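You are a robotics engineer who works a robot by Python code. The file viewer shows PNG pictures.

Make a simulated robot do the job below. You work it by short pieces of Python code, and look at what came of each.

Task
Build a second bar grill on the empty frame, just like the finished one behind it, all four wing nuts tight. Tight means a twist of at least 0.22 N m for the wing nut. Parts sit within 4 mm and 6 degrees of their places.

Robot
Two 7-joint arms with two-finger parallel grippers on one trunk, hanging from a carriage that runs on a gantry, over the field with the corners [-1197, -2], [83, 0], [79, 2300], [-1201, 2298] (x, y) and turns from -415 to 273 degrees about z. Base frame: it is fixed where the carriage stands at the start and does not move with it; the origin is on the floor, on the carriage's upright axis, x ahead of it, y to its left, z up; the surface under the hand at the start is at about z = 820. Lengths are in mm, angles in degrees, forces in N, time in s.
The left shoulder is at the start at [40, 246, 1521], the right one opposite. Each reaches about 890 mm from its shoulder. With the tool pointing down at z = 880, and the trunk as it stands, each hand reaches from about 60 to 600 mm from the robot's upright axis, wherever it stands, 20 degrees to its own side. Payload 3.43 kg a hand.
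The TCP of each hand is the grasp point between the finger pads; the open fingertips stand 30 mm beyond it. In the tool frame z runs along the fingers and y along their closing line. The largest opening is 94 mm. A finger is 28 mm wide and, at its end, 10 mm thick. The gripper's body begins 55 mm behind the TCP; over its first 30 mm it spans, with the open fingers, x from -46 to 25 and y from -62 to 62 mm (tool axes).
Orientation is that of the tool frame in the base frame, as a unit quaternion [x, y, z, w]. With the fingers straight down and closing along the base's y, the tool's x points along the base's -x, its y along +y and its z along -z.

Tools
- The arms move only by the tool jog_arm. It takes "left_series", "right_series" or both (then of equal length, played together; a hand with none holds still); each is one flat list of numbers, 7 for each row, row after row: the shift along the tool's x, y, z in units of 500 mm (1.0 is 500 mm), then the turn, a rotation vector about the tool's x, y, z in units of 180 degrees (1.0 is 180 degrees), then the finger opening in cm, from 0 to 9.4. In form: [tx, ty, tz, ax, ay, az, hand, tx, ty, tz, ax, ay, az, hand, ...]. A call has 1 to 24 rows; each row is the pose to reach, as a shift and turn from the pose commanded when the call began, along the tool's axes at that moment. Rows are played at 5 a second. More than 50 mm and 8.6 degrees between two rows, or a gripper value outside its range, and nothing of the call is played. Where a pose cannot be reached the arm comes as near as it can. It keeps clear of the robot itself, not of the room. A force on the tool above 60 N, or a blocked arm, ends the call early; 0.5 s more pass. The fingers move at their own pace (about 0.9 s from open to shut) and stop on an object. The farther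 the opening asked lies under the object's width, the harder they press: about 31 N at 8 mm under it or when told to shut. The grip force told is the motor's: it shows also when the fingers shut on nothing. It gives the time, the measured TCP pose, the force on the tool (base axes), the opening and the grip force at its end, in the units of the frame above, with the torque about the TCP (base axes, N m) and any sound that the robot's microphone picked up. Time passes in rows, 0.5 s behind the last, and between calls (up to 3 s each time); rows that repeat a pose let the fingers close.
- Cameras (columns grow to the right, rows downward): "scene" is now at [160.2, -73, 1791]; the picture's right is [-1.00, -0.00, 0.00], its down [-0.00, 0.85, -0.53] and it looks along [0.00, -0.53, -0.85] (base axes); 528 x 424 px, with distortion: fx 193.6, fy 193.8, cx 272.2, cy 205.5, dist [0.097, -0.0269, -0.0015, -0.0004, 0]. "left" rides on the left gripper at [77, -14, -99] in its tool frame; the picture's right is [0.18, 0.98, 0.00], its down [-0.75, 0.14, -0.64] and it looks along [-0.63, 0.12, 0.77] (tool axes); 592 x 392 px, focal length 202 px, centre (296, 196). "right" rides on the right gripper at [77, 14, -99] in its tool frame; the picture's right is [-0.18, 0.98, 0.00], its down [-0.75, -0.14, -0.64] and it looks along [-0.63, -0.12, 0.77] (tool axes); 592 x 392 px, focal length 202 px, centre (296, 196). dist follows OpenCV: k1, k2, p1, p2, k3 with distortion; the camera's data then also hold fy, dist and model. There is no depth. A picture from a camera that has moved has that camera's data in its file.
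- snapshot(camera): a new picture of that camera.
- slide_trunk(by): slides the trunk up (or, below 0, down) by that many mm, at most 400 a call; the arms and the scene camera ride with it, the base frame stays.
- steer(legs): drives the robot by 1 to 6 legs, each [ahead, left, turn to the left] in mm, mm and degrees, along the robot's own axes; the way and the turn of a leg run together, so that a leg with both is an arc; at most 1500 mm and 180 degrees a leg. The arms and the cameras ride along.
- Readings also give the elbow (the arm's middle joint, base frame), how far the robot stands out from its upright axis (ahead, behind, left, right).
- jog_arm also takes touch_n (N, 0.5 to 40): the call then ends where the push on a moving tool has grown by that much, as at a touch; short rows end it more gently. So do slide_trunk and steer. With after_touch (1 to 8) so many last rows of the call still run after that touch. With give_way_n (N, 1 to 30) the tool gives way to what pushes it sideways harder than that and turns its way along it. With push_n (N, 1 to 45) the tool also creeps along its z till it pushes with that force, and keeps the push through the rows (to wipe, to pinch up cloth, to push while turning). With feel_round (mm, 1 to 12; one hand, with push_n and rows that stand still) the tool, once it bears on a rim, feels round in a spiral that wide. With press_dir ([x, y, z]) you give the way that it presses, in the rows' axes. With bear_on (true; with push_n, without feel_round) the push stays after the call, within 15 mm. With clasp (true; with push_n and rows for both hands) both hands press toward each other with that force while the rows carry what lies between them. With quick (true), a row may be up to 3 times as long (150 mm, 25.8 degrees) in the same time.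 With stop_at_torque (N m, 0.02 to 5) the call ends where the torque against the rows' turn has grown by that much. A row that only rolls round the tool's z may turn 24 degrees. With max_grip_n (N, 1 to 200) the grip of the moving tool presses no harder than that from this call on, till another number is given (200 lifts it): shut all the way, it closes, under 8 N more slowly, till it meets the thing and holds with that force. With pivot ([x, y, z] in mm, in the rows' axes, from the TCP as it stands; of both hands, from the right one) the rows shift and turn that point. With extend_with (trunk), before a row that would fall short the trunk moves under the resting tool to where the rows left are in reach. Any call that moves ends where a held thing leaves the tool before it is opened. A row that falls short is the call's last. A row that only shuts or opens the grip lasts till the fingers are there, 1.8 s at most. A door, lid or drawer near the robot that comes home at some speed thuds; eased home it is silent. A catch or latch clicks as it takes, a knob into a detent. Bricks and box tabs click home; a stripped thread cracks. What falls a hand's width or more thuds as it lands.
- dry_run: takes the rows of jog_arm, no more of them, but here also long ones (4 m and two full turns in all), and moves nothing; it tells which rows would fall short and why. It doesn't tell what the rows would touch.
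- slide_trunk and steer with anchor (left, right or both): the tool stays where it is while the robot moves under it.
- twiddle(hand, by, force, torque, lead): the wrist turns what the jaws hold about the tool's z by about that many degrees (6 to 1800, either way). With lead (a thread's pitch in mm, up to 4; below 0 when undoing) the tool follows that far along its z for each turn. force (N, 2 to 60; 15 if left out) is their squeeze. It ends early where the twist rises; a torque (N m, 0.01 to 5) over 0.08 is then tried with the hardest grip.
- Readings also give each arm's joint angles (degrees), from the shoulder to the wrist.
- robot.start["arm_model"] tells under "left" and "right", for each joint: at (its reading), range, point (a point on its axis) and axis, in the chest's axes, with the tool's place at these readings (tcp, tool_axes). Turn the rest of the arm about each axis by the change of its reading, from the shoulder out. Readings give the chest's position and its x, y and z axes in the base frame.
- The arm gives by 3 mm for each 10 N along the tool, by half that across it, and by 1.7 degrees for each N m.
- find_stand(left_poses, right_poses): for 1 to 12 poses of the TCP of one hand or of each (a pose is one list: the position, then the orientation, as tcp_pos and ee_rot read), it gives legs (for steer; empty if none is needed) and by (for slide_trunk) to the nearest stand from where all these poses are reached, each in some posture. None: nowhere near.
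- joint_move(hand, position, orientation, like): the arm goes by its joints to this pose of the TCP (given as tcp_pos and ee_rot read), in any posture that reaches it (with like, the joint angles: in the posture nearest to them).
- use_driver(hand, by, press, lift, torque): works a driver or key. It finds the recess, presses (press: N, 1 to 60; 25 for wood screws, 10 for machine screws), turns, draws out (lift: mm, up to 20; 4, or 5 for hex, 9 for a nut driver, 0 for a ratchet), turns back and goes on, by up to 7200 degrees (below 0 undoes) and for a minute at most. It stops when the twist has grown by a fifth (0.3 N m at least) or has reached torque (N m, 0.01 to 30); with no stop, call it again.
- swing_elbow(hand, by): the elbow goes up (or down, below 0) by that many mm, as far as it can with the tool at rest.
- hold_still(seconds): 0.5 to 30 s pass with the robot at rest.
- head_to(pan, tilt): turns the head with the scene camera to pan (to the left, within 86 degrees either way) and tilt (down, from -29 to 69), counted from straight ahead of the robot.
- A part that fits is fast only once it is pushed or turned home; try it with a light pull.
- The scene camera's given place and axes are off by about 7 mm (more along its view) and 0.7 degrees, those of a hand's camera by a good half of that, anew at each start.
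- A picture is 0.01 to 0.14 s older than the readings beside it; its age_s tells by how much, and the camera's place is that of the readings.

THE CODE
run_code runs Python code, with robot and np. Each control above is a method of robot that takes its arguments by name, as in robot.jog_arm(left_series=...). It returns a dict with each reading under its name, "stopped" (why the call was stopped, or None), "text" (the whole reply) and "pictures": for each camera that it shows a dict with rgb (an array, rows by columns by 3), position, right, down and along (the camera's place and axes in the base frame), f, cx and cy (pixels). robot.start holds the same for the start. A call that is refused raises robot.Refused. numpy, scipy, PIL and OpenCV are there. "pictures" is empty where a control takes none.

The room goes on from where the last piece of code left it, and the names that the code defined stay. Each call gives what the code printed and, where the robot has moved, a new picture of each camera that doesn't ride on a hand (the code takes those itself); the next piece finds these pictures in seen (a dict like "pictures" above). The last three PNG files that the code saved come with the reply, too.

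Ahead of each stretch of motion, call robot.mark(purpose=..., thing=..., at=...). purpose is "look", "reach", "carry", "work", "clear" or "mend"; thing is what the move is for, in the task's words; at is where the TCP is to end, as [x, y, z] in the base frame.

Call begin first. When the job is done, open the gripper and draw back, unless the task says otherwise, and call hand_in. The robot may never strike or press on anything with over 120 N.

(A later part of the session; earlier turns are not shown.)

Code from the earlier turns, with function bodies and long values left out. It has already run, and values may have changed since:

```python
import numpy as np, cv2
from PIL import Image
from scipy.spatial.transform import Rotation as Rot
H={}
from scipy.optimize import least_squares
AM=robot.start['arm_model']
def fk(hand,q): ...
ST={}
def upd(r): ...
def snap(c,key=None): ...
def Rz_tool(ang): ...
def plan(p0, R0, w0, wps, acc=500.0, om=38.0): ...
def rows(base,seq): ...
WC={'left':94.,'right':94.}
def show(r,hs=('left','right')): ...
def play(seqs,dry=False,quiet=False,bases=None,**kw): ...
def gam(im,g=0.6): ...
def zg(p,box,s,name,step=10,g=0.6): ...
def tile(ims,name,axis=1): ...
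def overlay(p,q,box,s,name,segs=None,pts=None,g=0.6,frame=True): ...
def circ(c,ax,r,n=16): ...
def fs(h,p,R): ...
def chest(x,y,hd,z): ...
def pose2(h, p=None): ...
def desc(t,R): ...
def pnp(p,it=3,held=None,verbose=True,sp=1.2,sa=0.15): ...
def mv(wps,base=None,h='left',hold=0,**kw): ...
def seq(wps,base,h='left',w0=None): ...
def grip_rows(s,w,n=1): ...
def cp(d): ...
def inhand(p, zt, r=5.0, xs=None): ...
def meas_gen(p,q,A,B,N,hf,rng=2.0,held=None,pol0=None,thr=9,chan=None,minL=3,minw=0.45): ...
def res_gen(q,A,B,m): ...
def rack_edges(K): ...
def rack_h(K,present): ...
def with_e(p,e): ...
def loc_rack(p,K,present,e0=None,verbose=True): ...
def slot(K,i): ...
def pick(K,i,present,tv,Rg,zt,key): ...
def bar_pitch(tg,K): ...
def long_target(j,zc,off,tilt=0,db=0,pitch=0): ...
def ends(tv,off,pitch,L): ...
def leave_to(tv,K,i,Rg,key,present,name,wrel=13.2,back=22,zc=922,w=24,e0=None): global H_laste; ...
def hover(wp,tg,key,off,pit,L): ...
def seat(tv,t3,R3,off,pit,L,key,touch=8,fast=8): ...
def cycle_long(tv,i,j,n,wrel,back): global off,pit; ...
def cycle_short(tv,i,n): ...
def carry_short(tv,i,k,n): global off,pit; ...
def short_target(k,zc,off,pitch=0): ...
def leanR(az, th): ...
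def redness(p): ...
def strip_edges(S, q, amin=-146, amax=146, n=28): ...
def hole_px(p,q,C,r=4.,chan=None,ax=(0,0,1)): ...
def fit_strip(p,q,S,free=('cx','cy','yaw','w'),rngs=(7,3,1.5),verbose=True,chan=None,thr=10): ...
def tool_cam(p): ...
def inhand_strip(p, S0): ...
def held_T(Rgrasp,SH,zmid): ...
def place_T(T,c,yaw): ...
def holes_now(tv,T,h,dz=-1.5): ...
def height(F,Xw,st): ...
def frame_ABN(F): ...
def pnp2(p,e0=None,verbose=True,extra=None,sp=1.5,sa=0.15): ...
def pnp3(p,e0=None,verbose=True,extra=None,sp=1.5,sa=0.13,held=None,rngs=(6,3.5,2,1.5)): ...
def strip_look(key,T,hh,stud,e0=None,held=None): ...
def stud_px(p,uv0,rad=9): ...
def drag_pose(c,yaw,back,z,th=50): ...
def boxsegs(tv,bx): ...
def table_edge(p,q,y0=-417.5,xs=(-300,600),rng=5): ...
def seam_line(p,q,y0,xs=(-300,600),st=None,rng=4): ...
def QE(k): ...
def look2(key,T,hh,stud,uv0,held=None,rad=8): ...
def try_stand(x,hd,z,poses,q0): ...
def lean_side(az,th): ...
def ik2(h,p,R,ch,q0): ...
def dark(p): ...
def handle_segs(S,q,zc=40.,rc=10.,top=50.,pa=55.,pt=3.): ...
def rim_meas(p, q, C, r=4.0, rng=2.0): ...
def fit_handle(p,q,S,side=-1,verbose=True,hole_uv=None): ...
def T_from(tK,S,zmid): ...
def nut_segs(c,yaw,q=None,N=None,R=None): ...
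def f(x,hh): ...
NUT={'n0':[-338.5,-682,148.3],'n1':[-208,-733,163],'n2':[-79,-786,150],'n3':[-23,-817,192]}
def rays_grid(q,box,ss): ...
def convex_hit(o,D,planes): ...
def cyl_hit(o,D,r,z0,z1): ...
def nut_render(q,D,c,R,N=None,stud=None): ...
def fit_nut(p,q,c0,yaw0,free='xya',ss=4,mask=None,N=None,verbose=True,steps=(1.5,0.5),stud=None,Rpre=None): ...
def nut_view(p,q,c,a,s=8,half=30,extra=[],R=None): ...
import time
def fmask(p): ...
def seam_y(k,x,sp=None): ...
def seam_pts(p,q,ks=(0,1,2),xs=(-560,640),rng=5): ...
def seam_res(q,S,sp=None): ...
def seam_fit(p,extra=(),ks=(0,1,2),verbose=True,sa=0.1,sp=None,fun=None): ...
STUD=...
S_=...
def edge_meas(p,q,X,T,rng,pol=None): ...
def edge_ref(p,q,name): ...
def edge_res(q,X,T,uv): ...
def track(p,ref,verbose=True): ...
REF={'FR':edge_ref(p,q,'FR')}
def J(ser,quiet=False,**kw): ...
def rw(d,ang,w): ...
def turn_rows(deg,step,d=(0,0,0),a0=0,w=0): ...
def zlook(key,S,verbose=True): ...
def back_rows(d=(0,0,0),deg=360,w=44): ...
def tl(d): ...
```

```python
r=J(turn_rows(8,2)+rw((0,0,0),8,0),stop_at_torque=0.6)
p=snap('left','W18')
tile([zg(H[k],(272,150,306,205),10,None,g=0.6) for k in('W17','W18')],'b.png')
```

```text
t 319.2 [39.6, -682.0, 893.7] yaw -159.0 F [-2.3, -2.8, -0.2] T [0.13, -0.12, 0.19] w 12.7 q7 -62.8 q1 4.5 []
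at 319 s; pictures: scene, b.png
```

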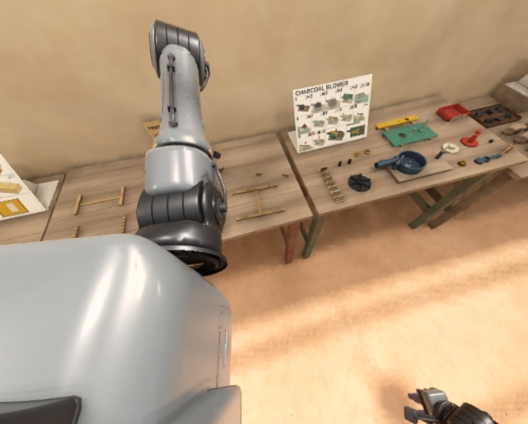

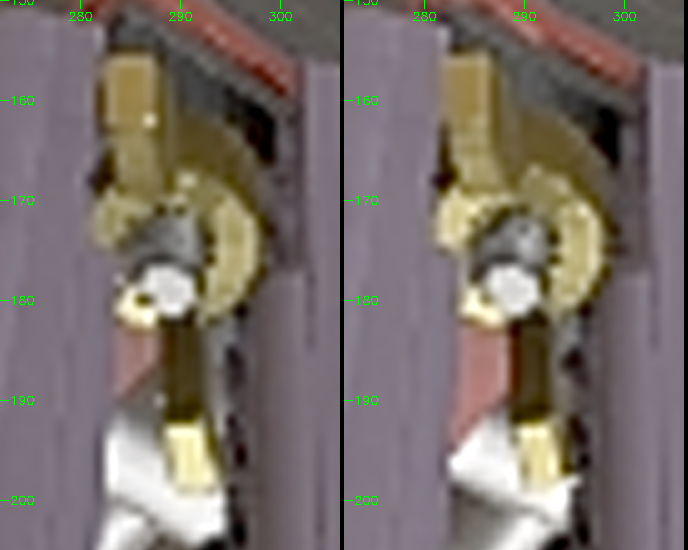

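```python
r=J(turn_rows(8,2)+rw((0,0,0),8,0),stop_at_torque=0.35)
p=snap('left','W19')
tile([zg(H[k],(272,150,306,205),10,None,g=0.6) for k in('W17','W18','W19')],'b.png')
```

```text
t 320.7 [39.6, -682.0, 893.7] yaw -167.4 F [-4.4, -2.2, -0.9] T [0.06, -0.15, 0.31] w 12.7 q7 -70.6 q1 2.8 []
at 321 s; pictures: scene, b.png
```

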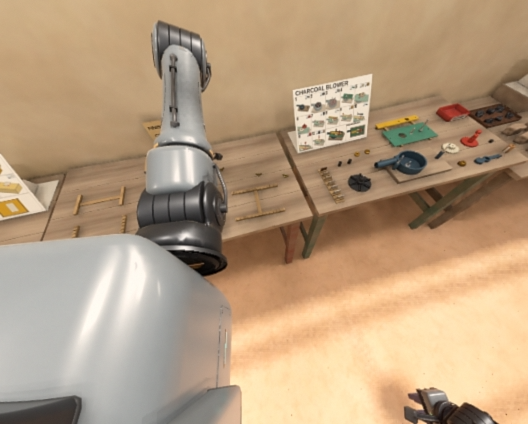

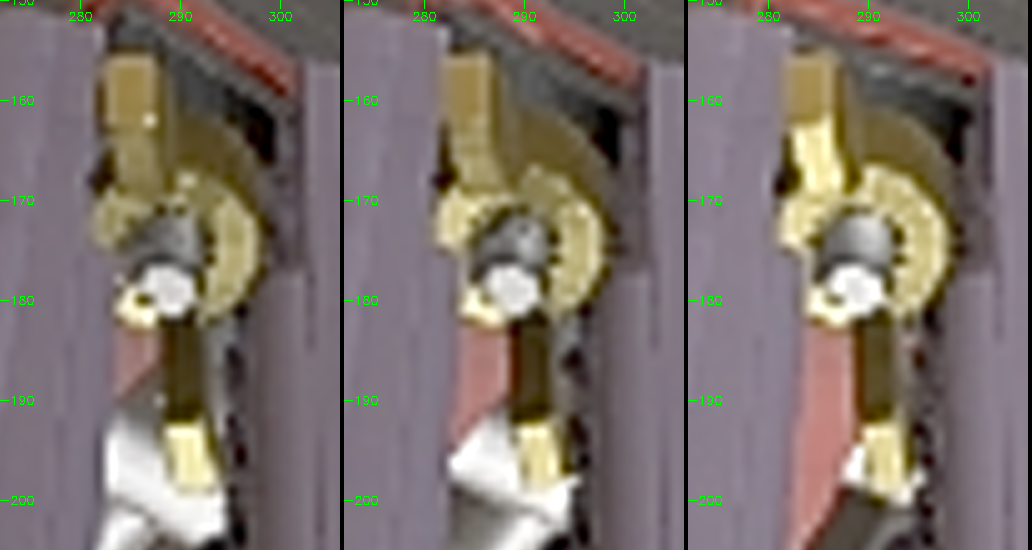

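```python
r=robot.snapshot(camera='left'); print([k for k in r]); print(r['text'][:600])
```

```text
['stopped', 'text', 'taken', 'pictures']
taken
at 321 s; pictures: none, as the robot has not moved
```

```python
r=J(turn_rows(4,2),stop_at_torque=0.25)
p=snap('left','W20')
tile([zg(H[k],(272,150,306,205),10,None,g=0.6) for k in('W19','W20')],'b.png')
x,y,a=NUT['n3']; base=pose2('left'); t0,R0=base
for ay in(a,a+180):
    print(ay); mv([dict(p=t0+[0,0,60],w=40),dict(p=[x-5,y+30,965],R=Rz_tool(ay) if ay<200 else Rz_tool(280)),dict(p=[x,y,885],R=Rz_tool(ay)),dict(p=[x,y,851])],base=base,dry=True)
```

```text
t 321.4 [39.6, -681.9, 893.7] yaw -170.7 F [-2.5, -0.2, 2.6] T [-0.05, 0.1, 0.45] w 12.7 q7 -73.8 q1 2.1 []
186.5771148433057
every row is in reach
366.5771148433057
every row is in reach
at 321 s; pictures: scene, b.png
```

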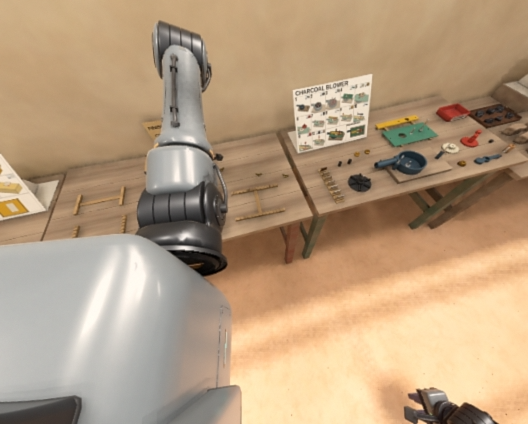

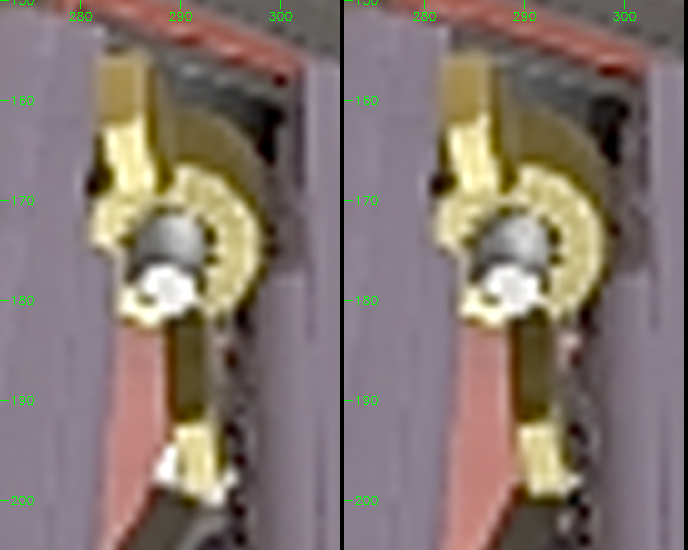

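```python
def go(wps,base,om=75.,dry=False,w0=None,**kw):
    s=plan(*base,WC['left'] if w0 is None else w0,wps,om=om)
    if dry: return play({'left':s},bases={'left':base},dry=True)
    return play({'left':s},bases={'left':base},quick=True,**kw)
def leave(key,up=45):
    base=pose2('left'); t0,R0=base
    robot.mark(purpose='clear',thing='wing nut',at=list(t0+[0,0,up]))
    s1=grip_rows([(t0,R0,0)],34,1)+plan(t0,R0,34,[dict(p=t0+[0,0,up],R=R0,w=34,v=160)])
    r=play({'left':s1},bases={'left':base}); snap('left',key); return s1[-1][:2]
b=leave('W21')
x,y,a=NUT['n3']; Rn=Rz_tool(a+180)
robot.mark(purpose='reach',thing='wing nut',at=[x,y,852])
r=go([dict(p=[10,-745,965],R=Rz_tool(275),v=200,b=30),dict(p=[x-2,y+8,940],R=Rz_tool(a+174),v=200,b=25),dict(p=[x,y,885],R=Rn,w=32,v=130)],b); CMD=[np.array([x,y,885.]),Rn]
p=snap('left','X1'); p['held']=[]; q,tv=seam_fit(p); print(desc(*tv))
c,a=fit_nut(p,q,[x,y,820.2],a,mask=fmask(p)); print('nut in tool',tv[1].inv().apply(c-tv[0]))
tile([nut_view(p,q,c,a,7,40),zg(H['W21'],(255,110,335,190),7,None)],'a.png')
Image.fromarray(cv2.resize(gam(p['rgb'],0.7),None,fx=2,fy=2,interpolation=cv2.INTER_CUBIC)).save('b.png')
```

```text
t=323.1 stopped=None
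 left: [38.6, -681.9, 938.4] yaw -171.74 zax [-0.01 -0.01] F[0.0, -0.6, -0.2] T[-0.02, 0.0, 0.0] w 33.6 g 0.0 q[-0.3, 115.7, -112.6, 101.0, 21.7, 15.2, -76.1] el[-49.4, -551.8, 1448.8]
  >> left joints allow a turn about the tool's z of: [100.0, -290.0]
t=327.0 stopped=None
 left: [-19.7, -820.9, 884.8] yaw 5.39 zax [0. 0.] F[-0.4, -0.5, -0.1] T[0.0, 0.01, 0.01] w 32.6 g 0.2 q[60.5, 104.3, -140.8, 59.3, -13.3, 37.1, 86.1] el[1.3, -573.9, 1337.3]
  >> left joints allow a turn about the tool's z of: [290.0, -160.0]
  seams [92, 32, 3] mad 0.07 e [ 0.98  0.05  0.13  0.01 -0.06  0.03] sd [1.1  0.28 0.42] dz vs reading 0.20 cost 1.9
[ -20.57 -819.36  884.99] yaw 5.49 lean [0.3  0.12]
  nut [ -18.82 -820.45  820.2 ] 186.4 rms 7.3
nut in tool [ 1.29  1.36 64.79]
at 327 s; pictures: scene, a.png, b.png
```

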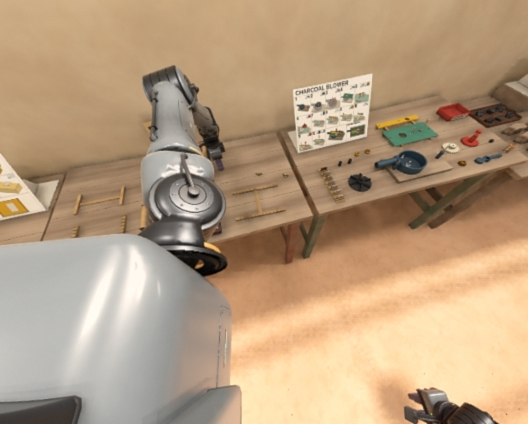

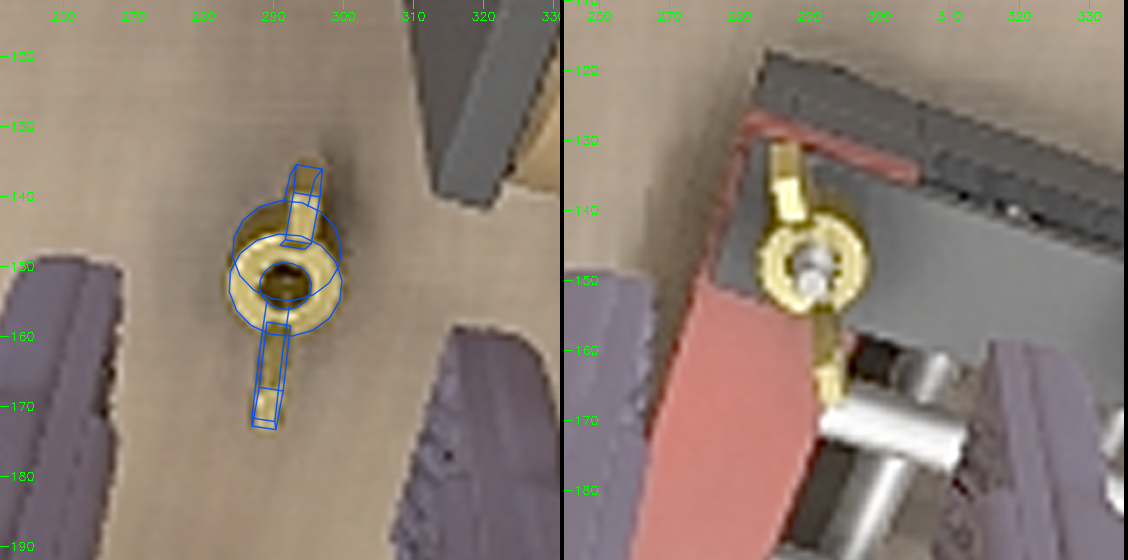

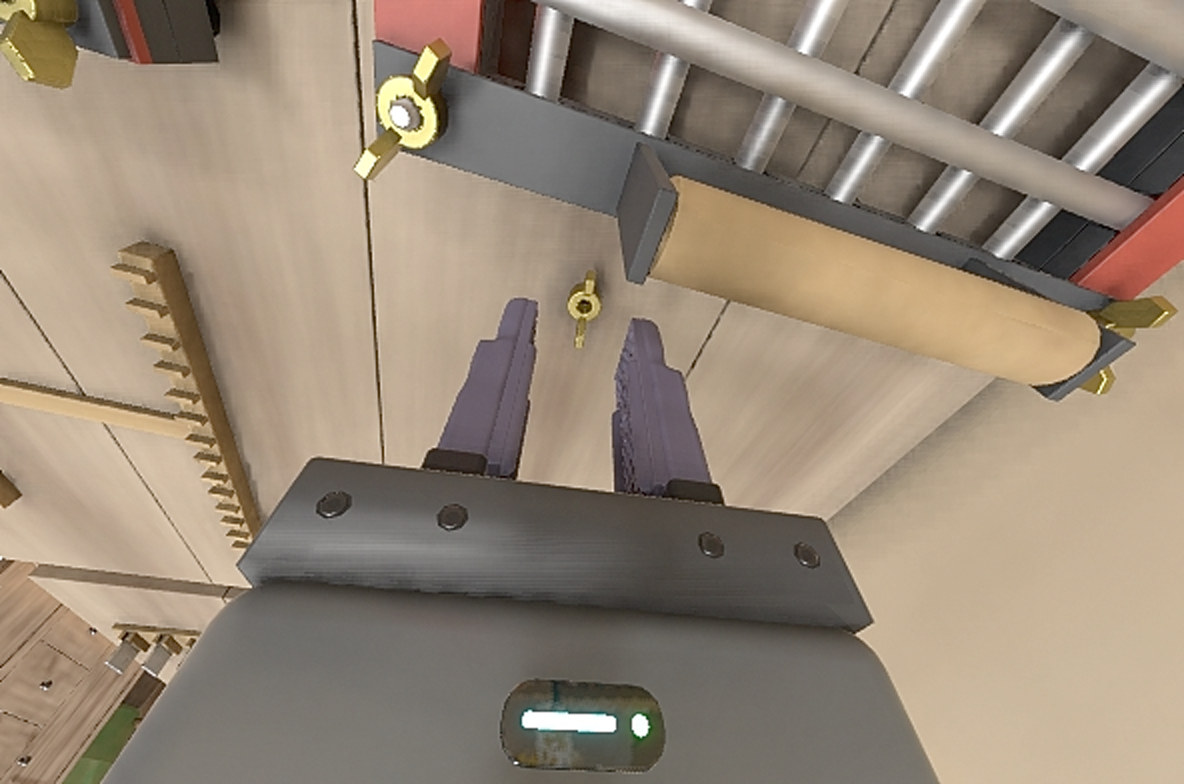

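```python
def down_nut(key,c,a,tv,yaw):
    g=np.array([c[0],c[1],852.6]); Rn=Rz_tool(yaw)
    r=mv([dict(p=g+[0,0,18],R=Rn,w=29,v=80,b=8),dict(p=g,R=Rn,w=24,v=50)],base=tv)
    p=snap('left',key); p['held']=[]; q,tv=seam_fit(p); print(desc(*tv))
    c,a=fit_nut(p,q,c,a,mask=fmask(p)); nt=tv[1].inv().apply(c-tv[0]); print('nut in tool',nt)
    tile([nut_view(p,q,c,a,8,40)],'a.png'); return [g,Rn],c,a,nt
CMD,c,a,nt=down_nut('X2',c,a,tv,a+180)
```

```text
t=330.6 stopped=None
 left: [-17.6, -821.2, 853.7] yaw 6.31 zax [0. 0.] F[-0.3, 0.3, 0.6] T[-0.01, 0.0, 0.01] w 23.8 g 0.0 q[-9.0, 87.6, -107.6, 48.9, 32.4, 34.0, 126.5] el[-48.6, -570.2, 1287.4]
  >> left joints allow a turn about the tool's z of: [310.0, -40.0]
  seams [70, 20, 0] mad 0.06 e [ 0.22  1.16  0.81  0.   -0.08  0.03] sd [1.1 0.3 0.6] dz vs reading 0.01 cost 1.7
[ -17.66 -820.81  852.8 ] yaw 6.34 lean [0.44 0.09]
  nut [ -19.1  -820.72  820.2 ] 186.3 rms 10.2
nut in tool [-1.68 -0.22 32.59]
at 331 s; pictures: scene, a.png
```

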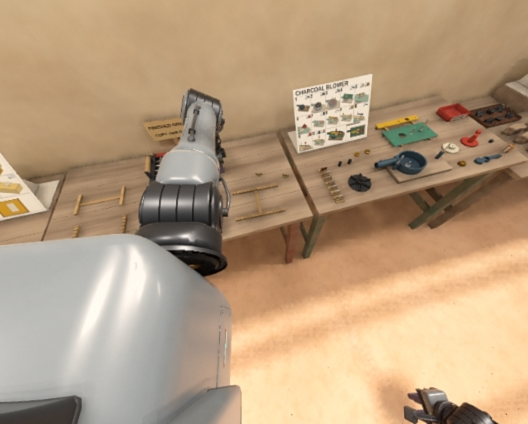

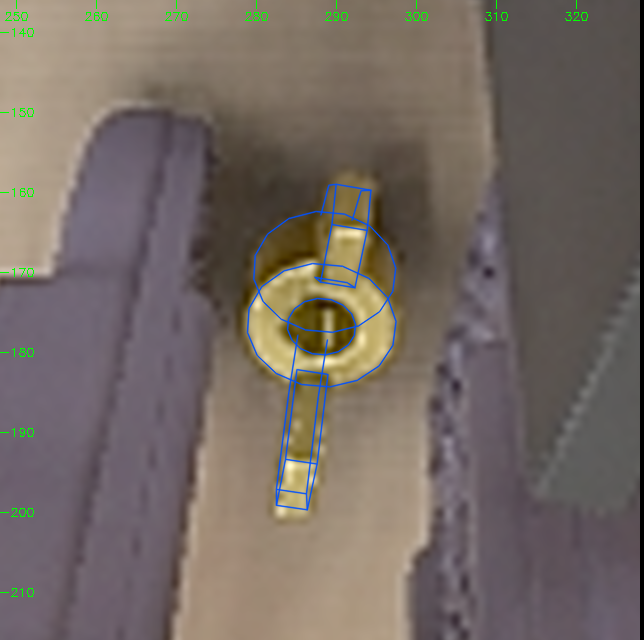

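```python
def close_nut(key,c,a,nt,gain=0.75):
    d=[nt[0]*gain if abs(nt[0])>0.6 else 0,0,max(nt[2]-32.6,0)+min(nt[2]-31.3,0)]
    ser=(rw(d,0,24)*2 if np.linalg.norm(d)>0.3 else [])+rw(d,0,0)
    J(ser)
    p=snap('left',key); p['held']=[]; q,tv=seam_fit(p); print(desc(*tv))
    c,a=fit_nut(p,q,c,a,mask=fmask(p)); nt=tv[1].inv().apply(c-tv[0]); print('nut in tool',nt)
    tile([nut_view(p,q,c,a,8,40)],'a.png'); return tv,nt
tv,NT=close_nut('X3',c,a,nt)
S_=STUD['FL']
for ys in(105,70):
    Rs=Rz_tool(ys); tS=S_+[0,0,16]-Rs.apply(NT)
    W=[dict(p=tv[0]+[-2,2,75],R=tv[1],v=150,b=30),dict(p=[40,-740,975],R=Rz_tool(30),v=220,b=50),dict(p=tS+[-40,-12,40],R=Rz_tool(ys-8),v=220,b=25),dict(p=tS,R=Rs,v=90)]
    go(W,tv,dry=True)
    s=plan(*tv,0,W)[3::3]+[(tS-[0,0,28],Rz_tool(ys-k*30),0) for k in range(13)]
    print(robot.dry_run(left_series=rows(tv,s))['text'])
```

```text
t 331.7 [-18.7, -823.0, 852.2] yaw 6.3 F [0.3, 0.3, 1.0] T [0.0, -0.02, -0.02] w 13.2 q7 126.6 q1 -8.9 []
  seams [69, 22, 0] mad 0.08 e [ 0.81  1.13  0.49  0.01 -0.11  0.03] sd [1.1  0.29 0.6 ] dz vs reading 0.15 cost 2.7
[ -19.32 -820.9   851.86] yaw 6.34 lean [0.35 0.18]
  nut [ -18.7  -820.57  820.2 ] 186.3 rms 9.7
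nut in tool [ 0.45 -0.19 31.67]
left hand would fall short: row 14, 15 (row 14: joint 2, 3 at its end (1 is at the shoulder); short by 10.0 mm and 1.0 degrees; another posture of the arm reaches the last pose; with extend_with the robot looks for a place from which the rows are in reach)
left hand would fall short: row 6, 7, 8, 9, 10, 11, 12, 13, 14, 15, 16, 17, 18, 19 (row 6: joint 2, 3 at its end (1 is at the shoulder); short by 12.0 mm and 2.0 degrees; another posture of the arm reaches the last pose; with extend_with the robot looks for a place from which the rows are in reach)
left hand would fall short: row 14, 15 (row 14: joint 2, 3 at its end (1 is at the shoulder); short by 10.0 mm and 1.0 degrees; another posture of the arm reaches the last pose; with extend_with the robot looks for a place from which the rows are in reach)
left hand would fall short: row 5, 6, 7, 8, 9, 10, 11, 12, 13, 14, 15, 16, 17, 18 (row 5: joint 2, 3 at its end (1 is at the shoulder); short by 20.0 mm and 3.0 degrees; another posture of the arm reaches the last pose; with extend_with the robot looks for a place from which the rows are in reach)
at 332 s; pictures: scene, a.png
```

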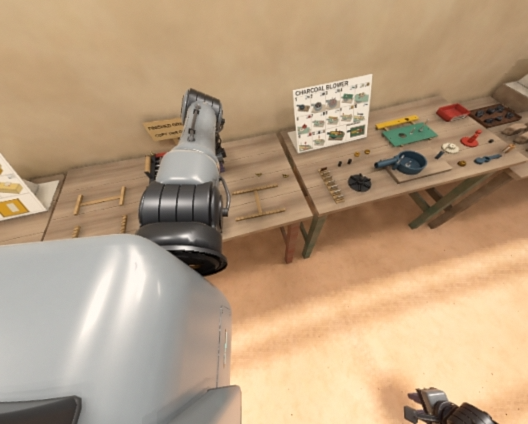

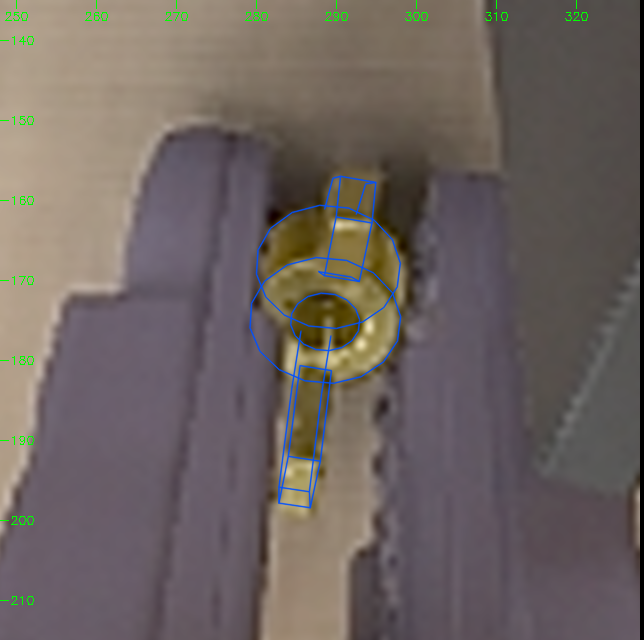

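```python
lo,hi=np.array(AM['left']['range']).T
def ik_margin(P,ch,q0s=([10,110,-110,90,10,15,0],[-40,100,-40,70,0,30,0])):
    c,C=ch; pl=C.T@(np.array(P,float)-c); best=(-99,None)
    for q0 in q0s:
        def f(q6):
            q=np.r_[q6,0]; t,Rq,_=fk('left',q); m=np.minimum(q6-lo[:6],hi[:6]-q6)
            return np.r_[t-pl,200*Rq[:2,2],0.6*np.exp(-m/10)*3]
        r=least_squares(f,q0[:6],max_nfev=60); err=np.linalg.norm(r.fun[:5]); m=np.minimum(r.x-lo[:6],hi[:6]-r.x).min()-5*max(err-1,0)
        if m>best[0]: best=(m,np.round(r.x))
    return best
TG={'FL':STUD['FL']+[0,0,18],'NL':STUD['NL']+[0,0,18],'NR':STUD['NR']+[0,0,18],'n1':[-208,-733,852],'n0':[-338,-682,852],'FR':STUD['FR']+[0,0,18]}
t_=time.time()
for z in(1330,1280):
  for x in(78,20):
    for hd in(170,180,190,200,210):
        print(z,x,hd,{k:int(ik_margin(P,chest(x,1,hd,z))[0]) for k,P in TG.items()})
print(time.time()-t_)
```

```text
1330 78 170 {'FL': 10, 'NL': 10, 'NR': 10, 'n1': 53, 'n0': 21, 'FR': 40}
1330 78 180 {'FL': 23, 'NL': 20, 'NR': 8, 'n1': -6, 'n0': 16, 'FR': 34}
1330 78 190 {'FL': 42, 'NL': 23, 'NR': 9, 'n1': 23, 'n0': 31, 'FR': 39}
1330 78 200 {'FL': 37, 'NL': 18, 'NR': 12, 'n1': 29, 'n0': 19, 'FR': 43}
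1330 78 210 {'FL': 40, 'NL': 15, 'NR': 16, 'n1': 31, 'n0': -99, 'FR': 7}
1330 20 170 {'FL': 6, 'NL': 7, 'NR': 13, 'n1': 48, 'n0': 38, 'FR': 39}
1330 20 180 {'FL': 15, 'NL': 14, 'NR': 9, 'n1': 39, 'n0': 18, 'FR': 36}
1330 20 190 {'FL': 33, 'NL': 27, 'NR': 8, 'n1': -9, 'n0': 22, 'FR': 36}
1330 20 200 {'FL': 41, 'NL': 25, 'NR': 9, 'n1': 28, 'n0': 24, 'FR': 43}
1330 20 210 {'FL': 39, 'NL': 21, 'NR': 13, 'n1': 30, 'n0': -99, 'FR': 18}
1280 78 170 {'FL': 5, 'NL': 4, 'NR': 4, 'n1': 46, 'n0': 10, 'FR': 33}
1280 78 180 {'FL': 17, 'NL': 13, 'NR': 2, 'n1': 26, 'n0': 24, 'FR': 26}
1280 78 190 {'FL': 38, 'NL': 17, 'NR': 3, 'n1': -3, 'n0': 23, 'FR': 33}
1280 78 200 {'FL': 29, 'NL': 12, 'NR': 5, 'n1': 23, 'n0': 29, 'FR': 39}
1280 78 210 {'FL': 34, 'NL': 9, 'NR': 10, 'n1': 29, 'n0': -99, 'FR': 20}
1280 20 170 {'FL': 1, 'NL': 1, 'NR': 7, 'n1': 40, 'n0': 45, 'FR': 36}
1280 20 180 {'FL': 9, 'NL': 7, 'NR': 3, 'n1': 46, 'n0': 4, 'FR': 28}
1280 20 190 {'FL': 29, 'NL': 21, 'NR': 2, 'n1': 6, 'n0': 24, 'FR': 28}
1280 20 200 {'FL': 34, 'NL': 19, 'NR': 3, 'n1': 24, 'n0': -17, 'FR': 38}
1280 20 210 {'FL': 32, 'NL': 15, 'NR': 6, 'n1': -16, 'n0': -54, 'FR': 37}
15.169826030731201
at 332 s; pictures: none, as the robot has not moved
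```

```python
bx,by,hd=ST['robot x, y, heading']; print(bx,by,hd)
v=Rot.from_euler('z',-20,degrees=True).apply([S_[0]-bx,S_[1]-by,0]); pre=np.array([bx+v[0],by+v[1],965]); print(pre)
W=[dict(p=tv[0]+[-3,3,85],R=Rz_tool(10),v=150,b=35),dict(p=pre,R=Rz_tool(100),v=200)]
r=go(W,tv,dry=True)
if 'every row' in r['text']:
    robot.mark(purpose='carry',thing='wing nut',at=list(S_+[0,0,21.5]))
    go(W,tv)
    r=upd(robot.steer(legs=[[0,0,20]])); show(r,['left']); print(r['robot x, y, heading'],r['chest position'],r['right_tcp_pos'])
    p=snap('left','X4'); p['held']=[]; q,tv=seam_fit(p); print(desc(*tv))
    sg=circ(S_,[0,0,1],2.2)+circ(S_-[0,0,15.7],[0,0,1],4)
    tile([overlay(p,q,(0,0,592,392),2,None,sg,g=0.7)],'a.png'); tile([zg(p,(263,110,323,180),9,None),overlay(p,q,(263,110,323,180),9,None,sg,frame=False)],'b.png')
```

```text
78.8 1.4 170.1
[  60.74 -717.69  965.  ]
every row is in reach
t=334.5 stopped=None
 left: [60.2, -717.2, 964.9] yaw 100.23 zax [-0.  0.] F[-0.6, -0.1, 0.6] T[-0.01, 0.0, -0.01] w 13.2 g 30.7 q[42.5, 130.0, -122.2, 95.1, -17.1, 23.5, 172.4] el[89.7, -529.8, 1459.9]
  >> left joints allow a turn about the tool's z of: [360.0, -30.0]
t=336.0 stopped=None
 left: [303.9, -680.4, 964.1] yaw 119.84 zax [-0. -0.] F[0.2, -1.1, -0.1] T[0.01, -0.01, -0.02] w 13.2 g 31.0 q[42.5, 129.9, -122.3, 95.1, -16.9, 23.3, 172.3] el[268.4, -496.6, 1462.5]
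[76.7, -2.4, -170.4] [74.9, -0.6, 1328.6] [-492.8, 34.0, 789.4]
  seams [37, 121, 0] mad 0.05 e [ 0.88  0.89 -1.03  0.02  0.04  0.03] sd [1.1  0.45 0.41] dz vs reading -0.53 cost 1.4
[ 302.97 -680.41  964.01] yaw 119.84 lean [-0.3 -0. ]
at 336 s; pictures: scene, a.png, b.png
```

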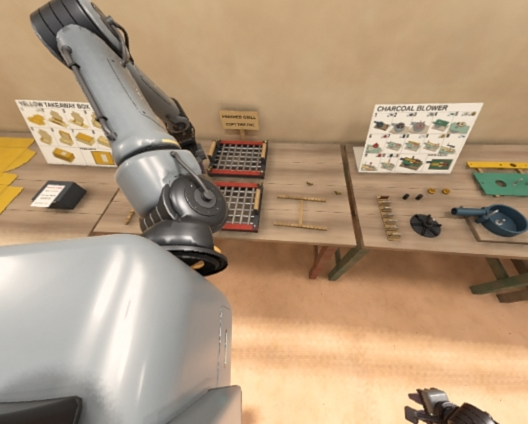

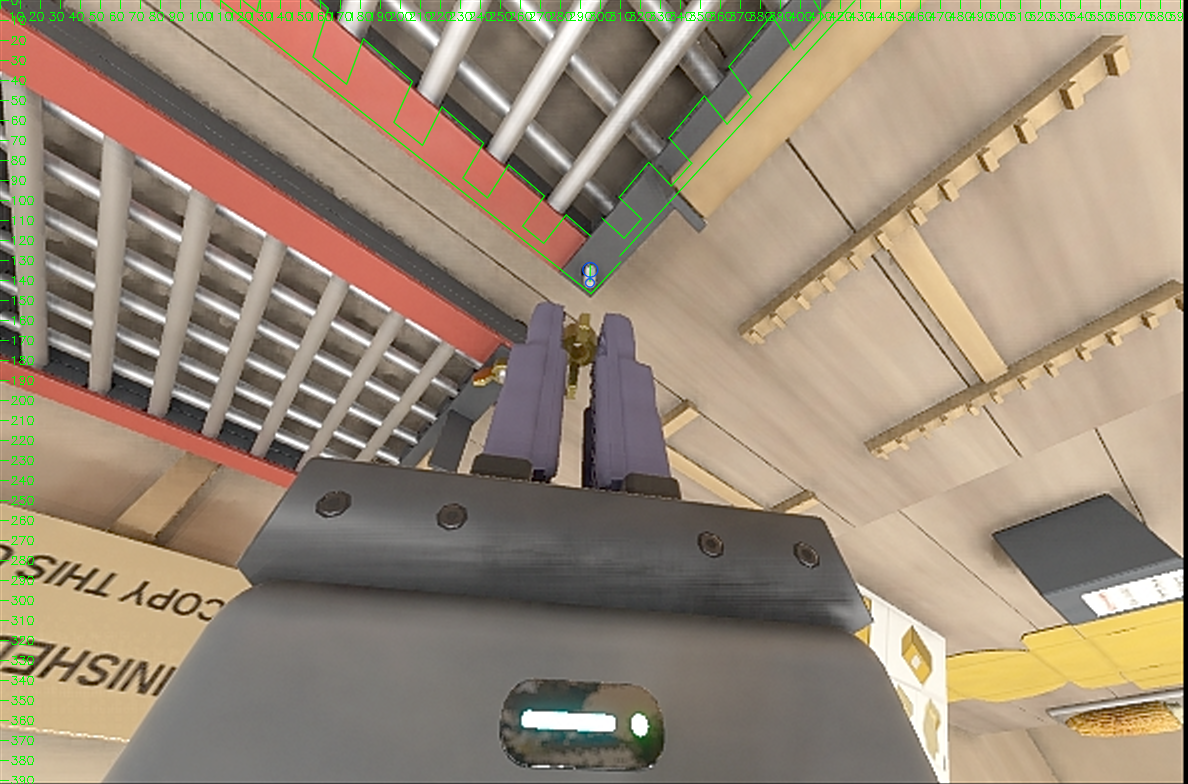

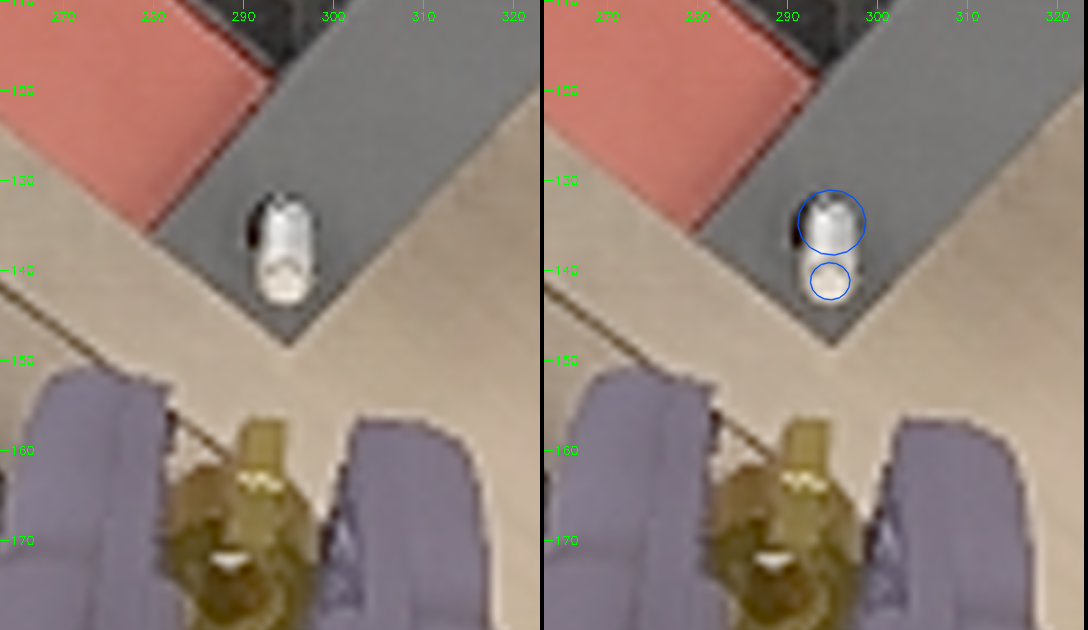

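```python
def over_stud(key,name,uv,p,yaw,gap=4.):
    S=STUD[name]; q,tv=seam_fit(p,[(S,np.array(uv),0.3)]); REF[name]=edge_ref(p,q,name)
    Rs=Rz_tool(yaw); t1=S+[0,0,gap]-Rs.apply(NT)
    r=mv([dict(p=t1+[0,0,14],R=Rs,v=90,b=6),dict(p=t1,R=Rs,v=40)],base=tv)
    return check_stud(key,name)
def check_stud(key,name):
    S=STUD[name]; p=snap('left',key); p['held']=[]; q,tv=track(p,REF[name]); nb=tv[0]+tv[1].apply(NT); print(desc(*tv),'nut base - stud tip',nb-S)
    tile([overlay(p,q,(268,135,313,200),12,None,circ(S,[0,0,1],2.2)+circ(S-[0,0,15.7],[0,0,1],3),frame=False),zg(p,(268,135,313,200),12,None,g=0.8)],'b.png'); return nb-S
NT[1]=0
off=over_stud('X5','FL',(294.6,141.4),p,120)
```

```text
seams [37, 121, 0] mad 0.06 e [ 0.89  1.01 -1.08 -0.    0.04  0.03] sd [0.39 0.42 0.4 ] dz vs reading -0.58 cost 1.6
t=337.3 stopped=None
 left: [308.8, -680.4, 913.4] yaw 119.84 zax [ 0. -0.] F[0.6, -0.1, -0.7] T[0.01, 0.01, 0.01] w 13.2 g 30.7 q[60.8, 128.6, -129.7, 88.8, -27.0, 18.7, 164.6] el[301.0, -491.9, 1405.6]
  >> left joints allow a turn about the tool's z of: [360.0, -30.0]
  seams [17, 68, 0] mad 0.07 e [-0.99  0.88  0.19  0.01  0.04  0.1 ] sd [0.24 0.23 0.31] dz vs reading -0.13 cost 6.8
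  edges 29 46 mad 0.11
[ 308.05 -680.71  912.9 ] yaw 119.93 lean [ 0.2  -0.03] nut base - stud tip [0.16 0.16 5.24]
at 337 s; pictures: scene, b.png
```

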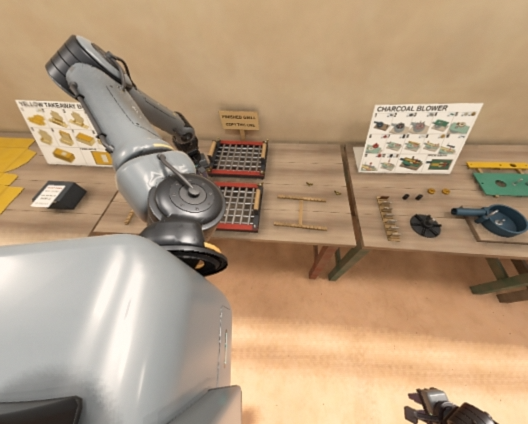

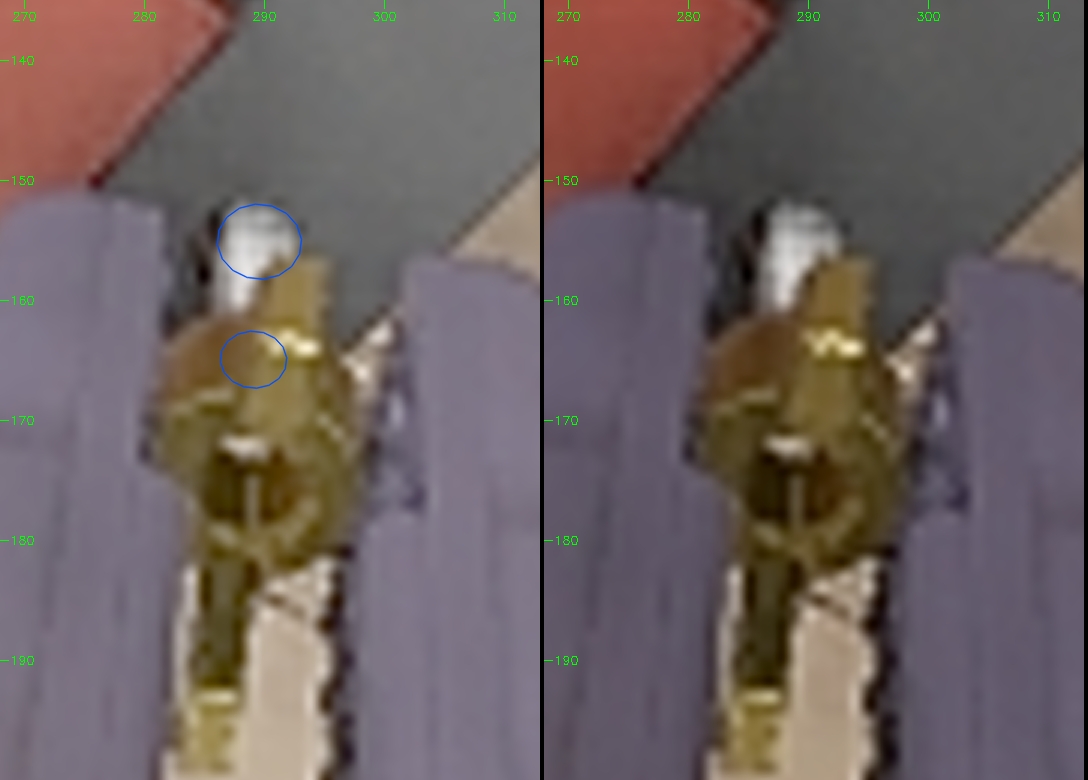

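```python
def slide_on(key,name,off):
    dxy=tl([-off[0],-off[1],0]) if np.hypot(*off[:2])>0.45 else np.zeros(3); L=off[2]+13; n=int(np.ceil(L/2.0))
    ser=sum([rw(dxy+[0,0,L*i/n],0,0) for i in range(1,n+1)],[])
    r=J(ser,touch_n=3.5); return check_stud(key,name)
off=slide_on('X6','FL',off)
```

```text
t 339.7 [307.5, -681.5, 898.2] yaw 119.7 F [-0.8, 0.2, 0.7] T [-0.01, 0.05, 0.05] w 13.2 q7 159.7 q1 68.6 ["stopped in row 9 (left hand): the force on the tool changed by as much as was asked; the commanded pose now lies on the row's line, as far along as the tool got"]
  seams [40, 59, 0] mad 0.13 e [ 0.6   0.11 -0.06 -0.08  0.04 -0.02] sd [0.22 0.22 0.32] dz vs reading -0.18 cost 9.0
  edges 21 47 mad 0.14
[ 307.99 -680.69  897.94] yaw 119.91 lean [ 0.18 -0.04] nut base - stud tip [ 0.09  0.18 -9.72]
at 340 s; pictures: scene, b.png
```

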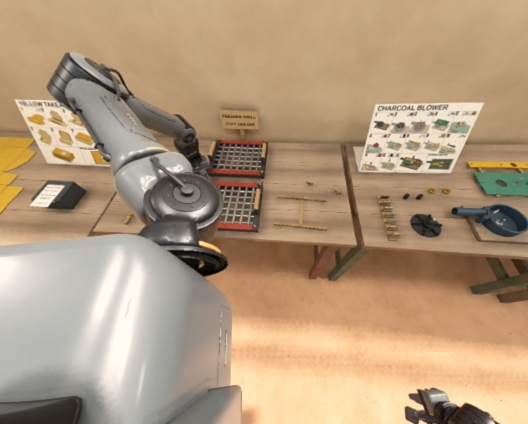

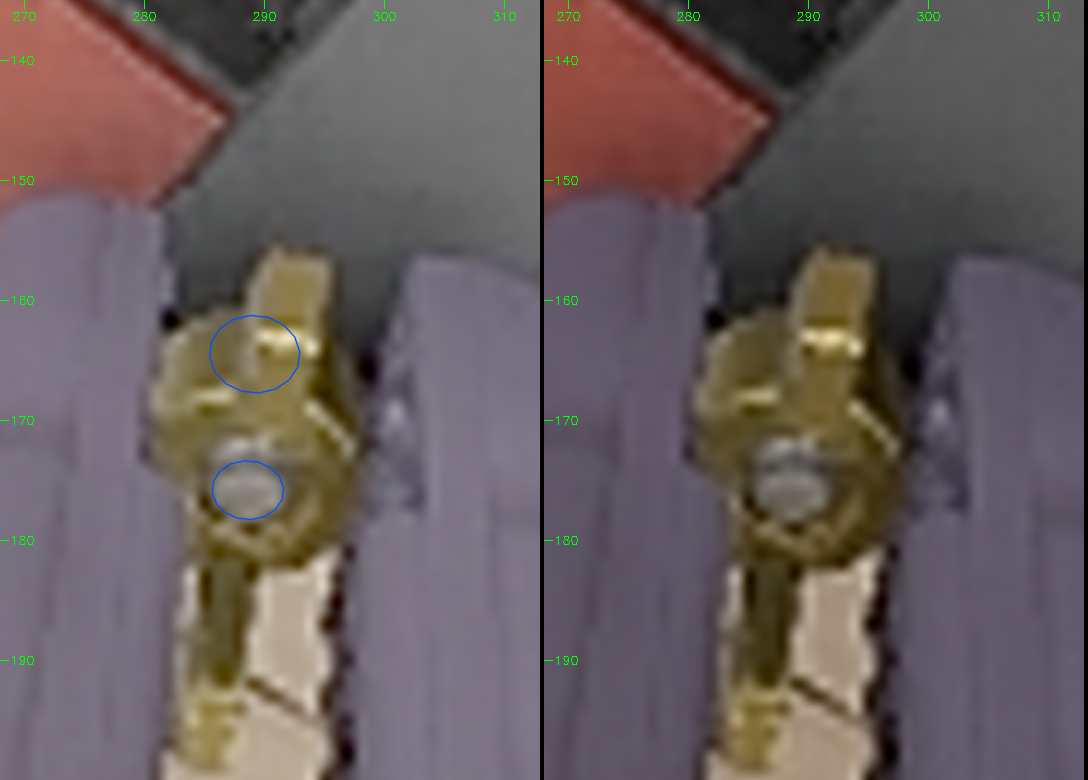

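```python
print(robot.dry_run(left_series=turn_rows(360,23.9))['text'])
def tlook(key,name):
    p=snap('left',key); p['held']=[]; q,tv=track(p,REF[name],verbose=False); d=tv[0]-STUD[name]; print('   ',key,'tcp-stud',d.round(2),'z %.1f'%tv[0][2]); return d
robot.mark(purpose='work',thing='wing nut',at=[float(S_[0]),float(S_[1]),893.])
r=J(turn_rows(360,18),push_n=3,stop_at_torque=0.18)
d=tlook('X7','FL')
tile([zg(H[k],(272,150,306,205),10,None,g=0.6) for k in('X6','X7')],'b.png')
```

```text
every row is in reach
t 344.2 [308.2, -680.7, 897.4] yaw 119.8 F [-0.2, 0.0, 1.1] T [-0.02, 0.0, 0.02] w 13.2 q7 -154.7 q1 -14.3 []
    X7 tcp-stud [ 0.15 -0.   21.24] z 897.2
at 344 s; pictures: scene, b.png
```

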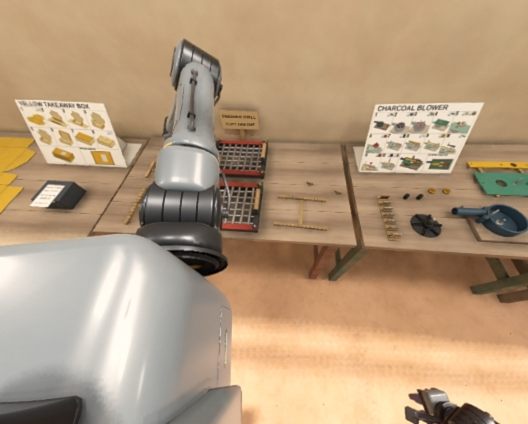

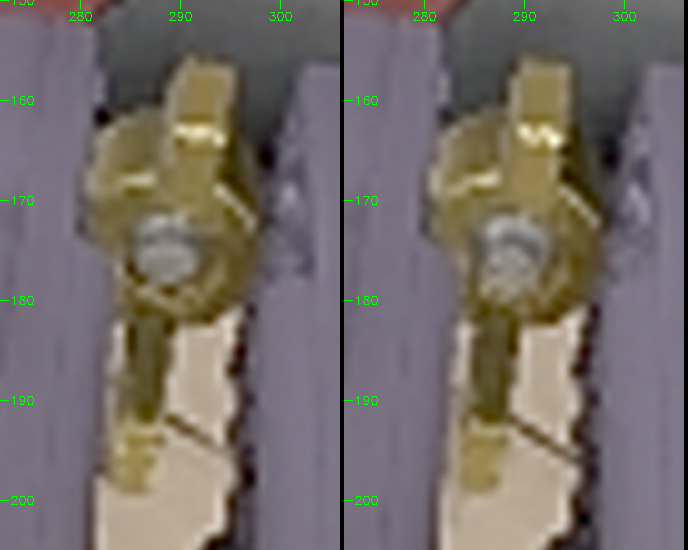

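```python
def cycle(key,name,dz,dxy=(0,0),**kw):
    r=J(back_rows(tl([dxy[0],dxy[1],dz])))
    if r['stopped'] or 'out of reach' in r['text']: return r
    tlook(key+'a',name)
    if abs(r['left_gripper_width']-13.1)>1.0: print('odd grip'); r['stopped']='odd grip'; return r
    r=J(turn_rows(360,23.9),stop_at_torque=0.18,**kw)
    if not r['stopped']: tlook(key+'b',name)
    else: snap('left',key+'b')
    return r
r=cycle('X8','FL',+0.5)
tile([zg(H[k],(272,150,306,205),10,None,g=0.6) for k in('X7','X8a','X8b')],'b.png')
```

```text
t 349.5 [308.6, -681.5, 897.5] yaw 119.8 F [0.8, 0.2, 1.3] T [-0.01, 0.0, 0.08] w 13.2 q7 159.7 q1 69.0 []
    X8a tcp-stud [ 0.63 -1.02 20.72] z 896.7
t 353.8 [308.8, -680.7, 897.6] yaw 119.9 F [2.1, -2.1, -2.9] T [0.02, -0.03, 0.03] w 13.3 q7 -155.1 q1 -11.0 []
    X8b tcp-stud [ 0.8  -0.94 19.83] z 895.8
at 354 s; pictures: scene, b.png
```

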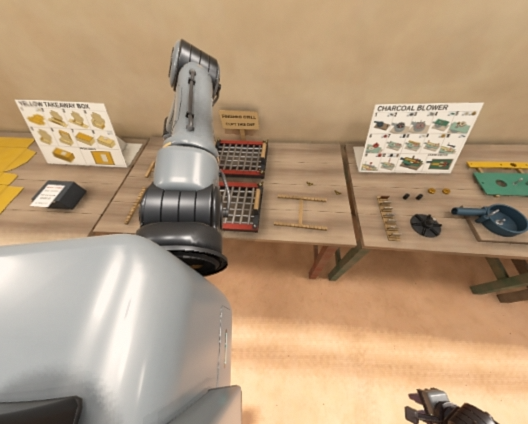

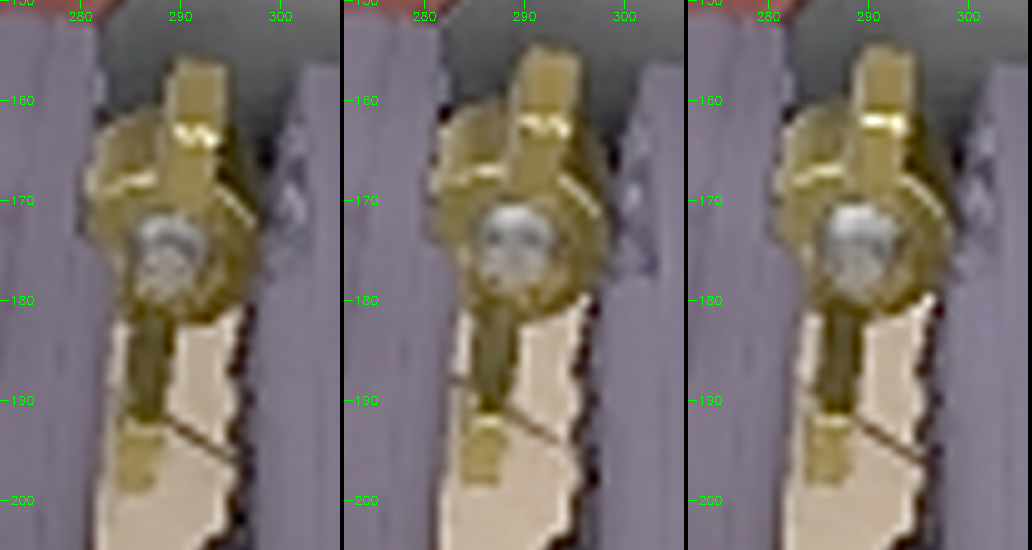

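```python
r=cycle('X9','FL',-1.2,(-0.4,0.6))
if not r['stopped']: r=cycle('X10','FL',-1.1)
tile([zg(H[k],(272,150,306,205),8,None,g=0.6) for k in('X9a','X9b','X10a','X10b') if k in H],'b.png')
```

```text
t 359.6 [308.0, -681.1, 897.4] yaw 120.2 F [-0.8, -0.2, 0.2] T [0.0, 0.05, -0.01] w 13.3 q7 159.5 q1 69.3 []
    X9a tcp-stud [ 0.2  -0.25 20.8 ] z 896.8
t 363.3 [308.7, -680.9, 896.8] yaw 119.6 F [1.4, -2.3, 0.1] T [-0.04, 0.0, 0.07] w 13.3 q7 -155.4 q1 -12.0 []
    X9b tcp-stud [ 0.06 -0.07 20.35] z 896.4
t 368.4 [308.0, -679.8, 895.8] yaw 120.2 F [-0.4, 0.4, 0.3] T [-0.03, 0.03, -0.01] w 13.3 q7 159.9 q1 69.4 []
    X10a tcp-stud [ 0.05  0.2  18.75] z 894.7
t 372.1 [308.2, -681.1, 894.5] yaw 119.7 F [-1.6, -1.5, -0.2] T [-0.08, 0.05, 0.06] w 13.2 q7 -154.7 q1 -13.8 []
    X10b tcp-stud [-0.03  0.01 18.34] z 894.3
at 372 s; pictures: scene, b.png
```

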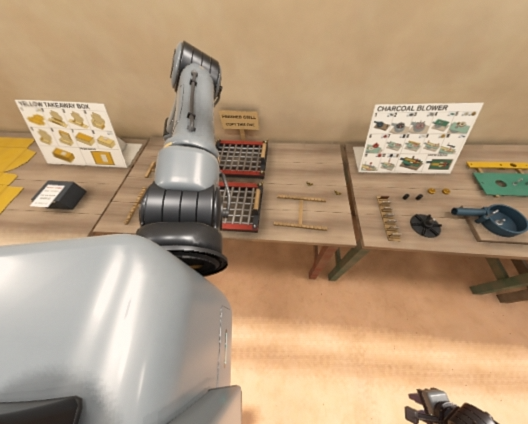

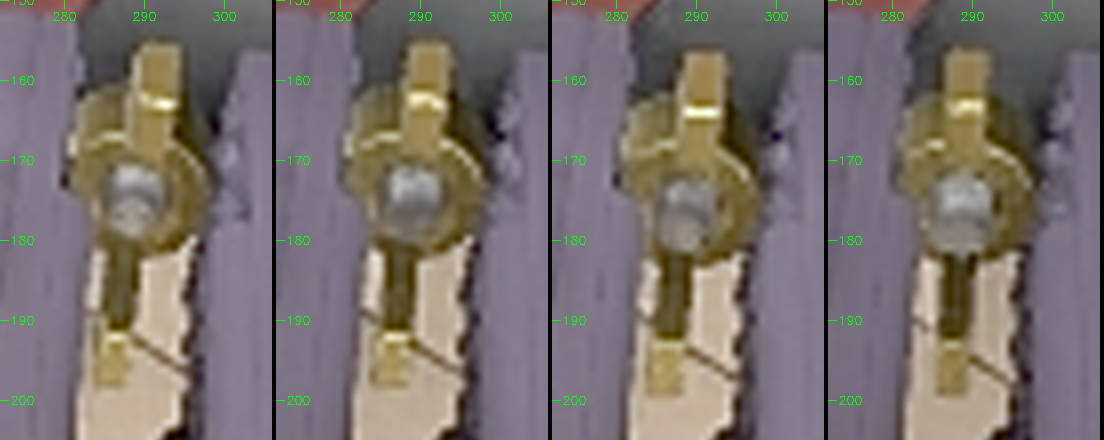

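```python
r=cycle('X11','FL',-0.7)
tile([zg(H[k],(272,150,306,205),8,None,g=0.6) for k in('X10b','X11a','X11b') if k in H],'b.png')
```

```text
t 377.6 [308.6, -680.2, 894.9] yaw 120.1 F [-1.1, 0.1, 0.0] T [-0.03, 0.03, 0.0] w 13.2 q7 159.4 q1 70.1 []
    X11a tcp-stud [-0.    0.12 18.66] z 894.7
t 378.7 [309.5, -681.6, 896.1] yaw 75.6 F [-0.4, -1.1, 0.0] T [-0.02, 0.1, -0.08] w 13.3 q7 122.9 q1 60.8 ['stopped in row 4 (left hand): the torque grew by the amount asked; the commanded pose is now the measured one']
at 379 s; pictures: scene, b.png
```

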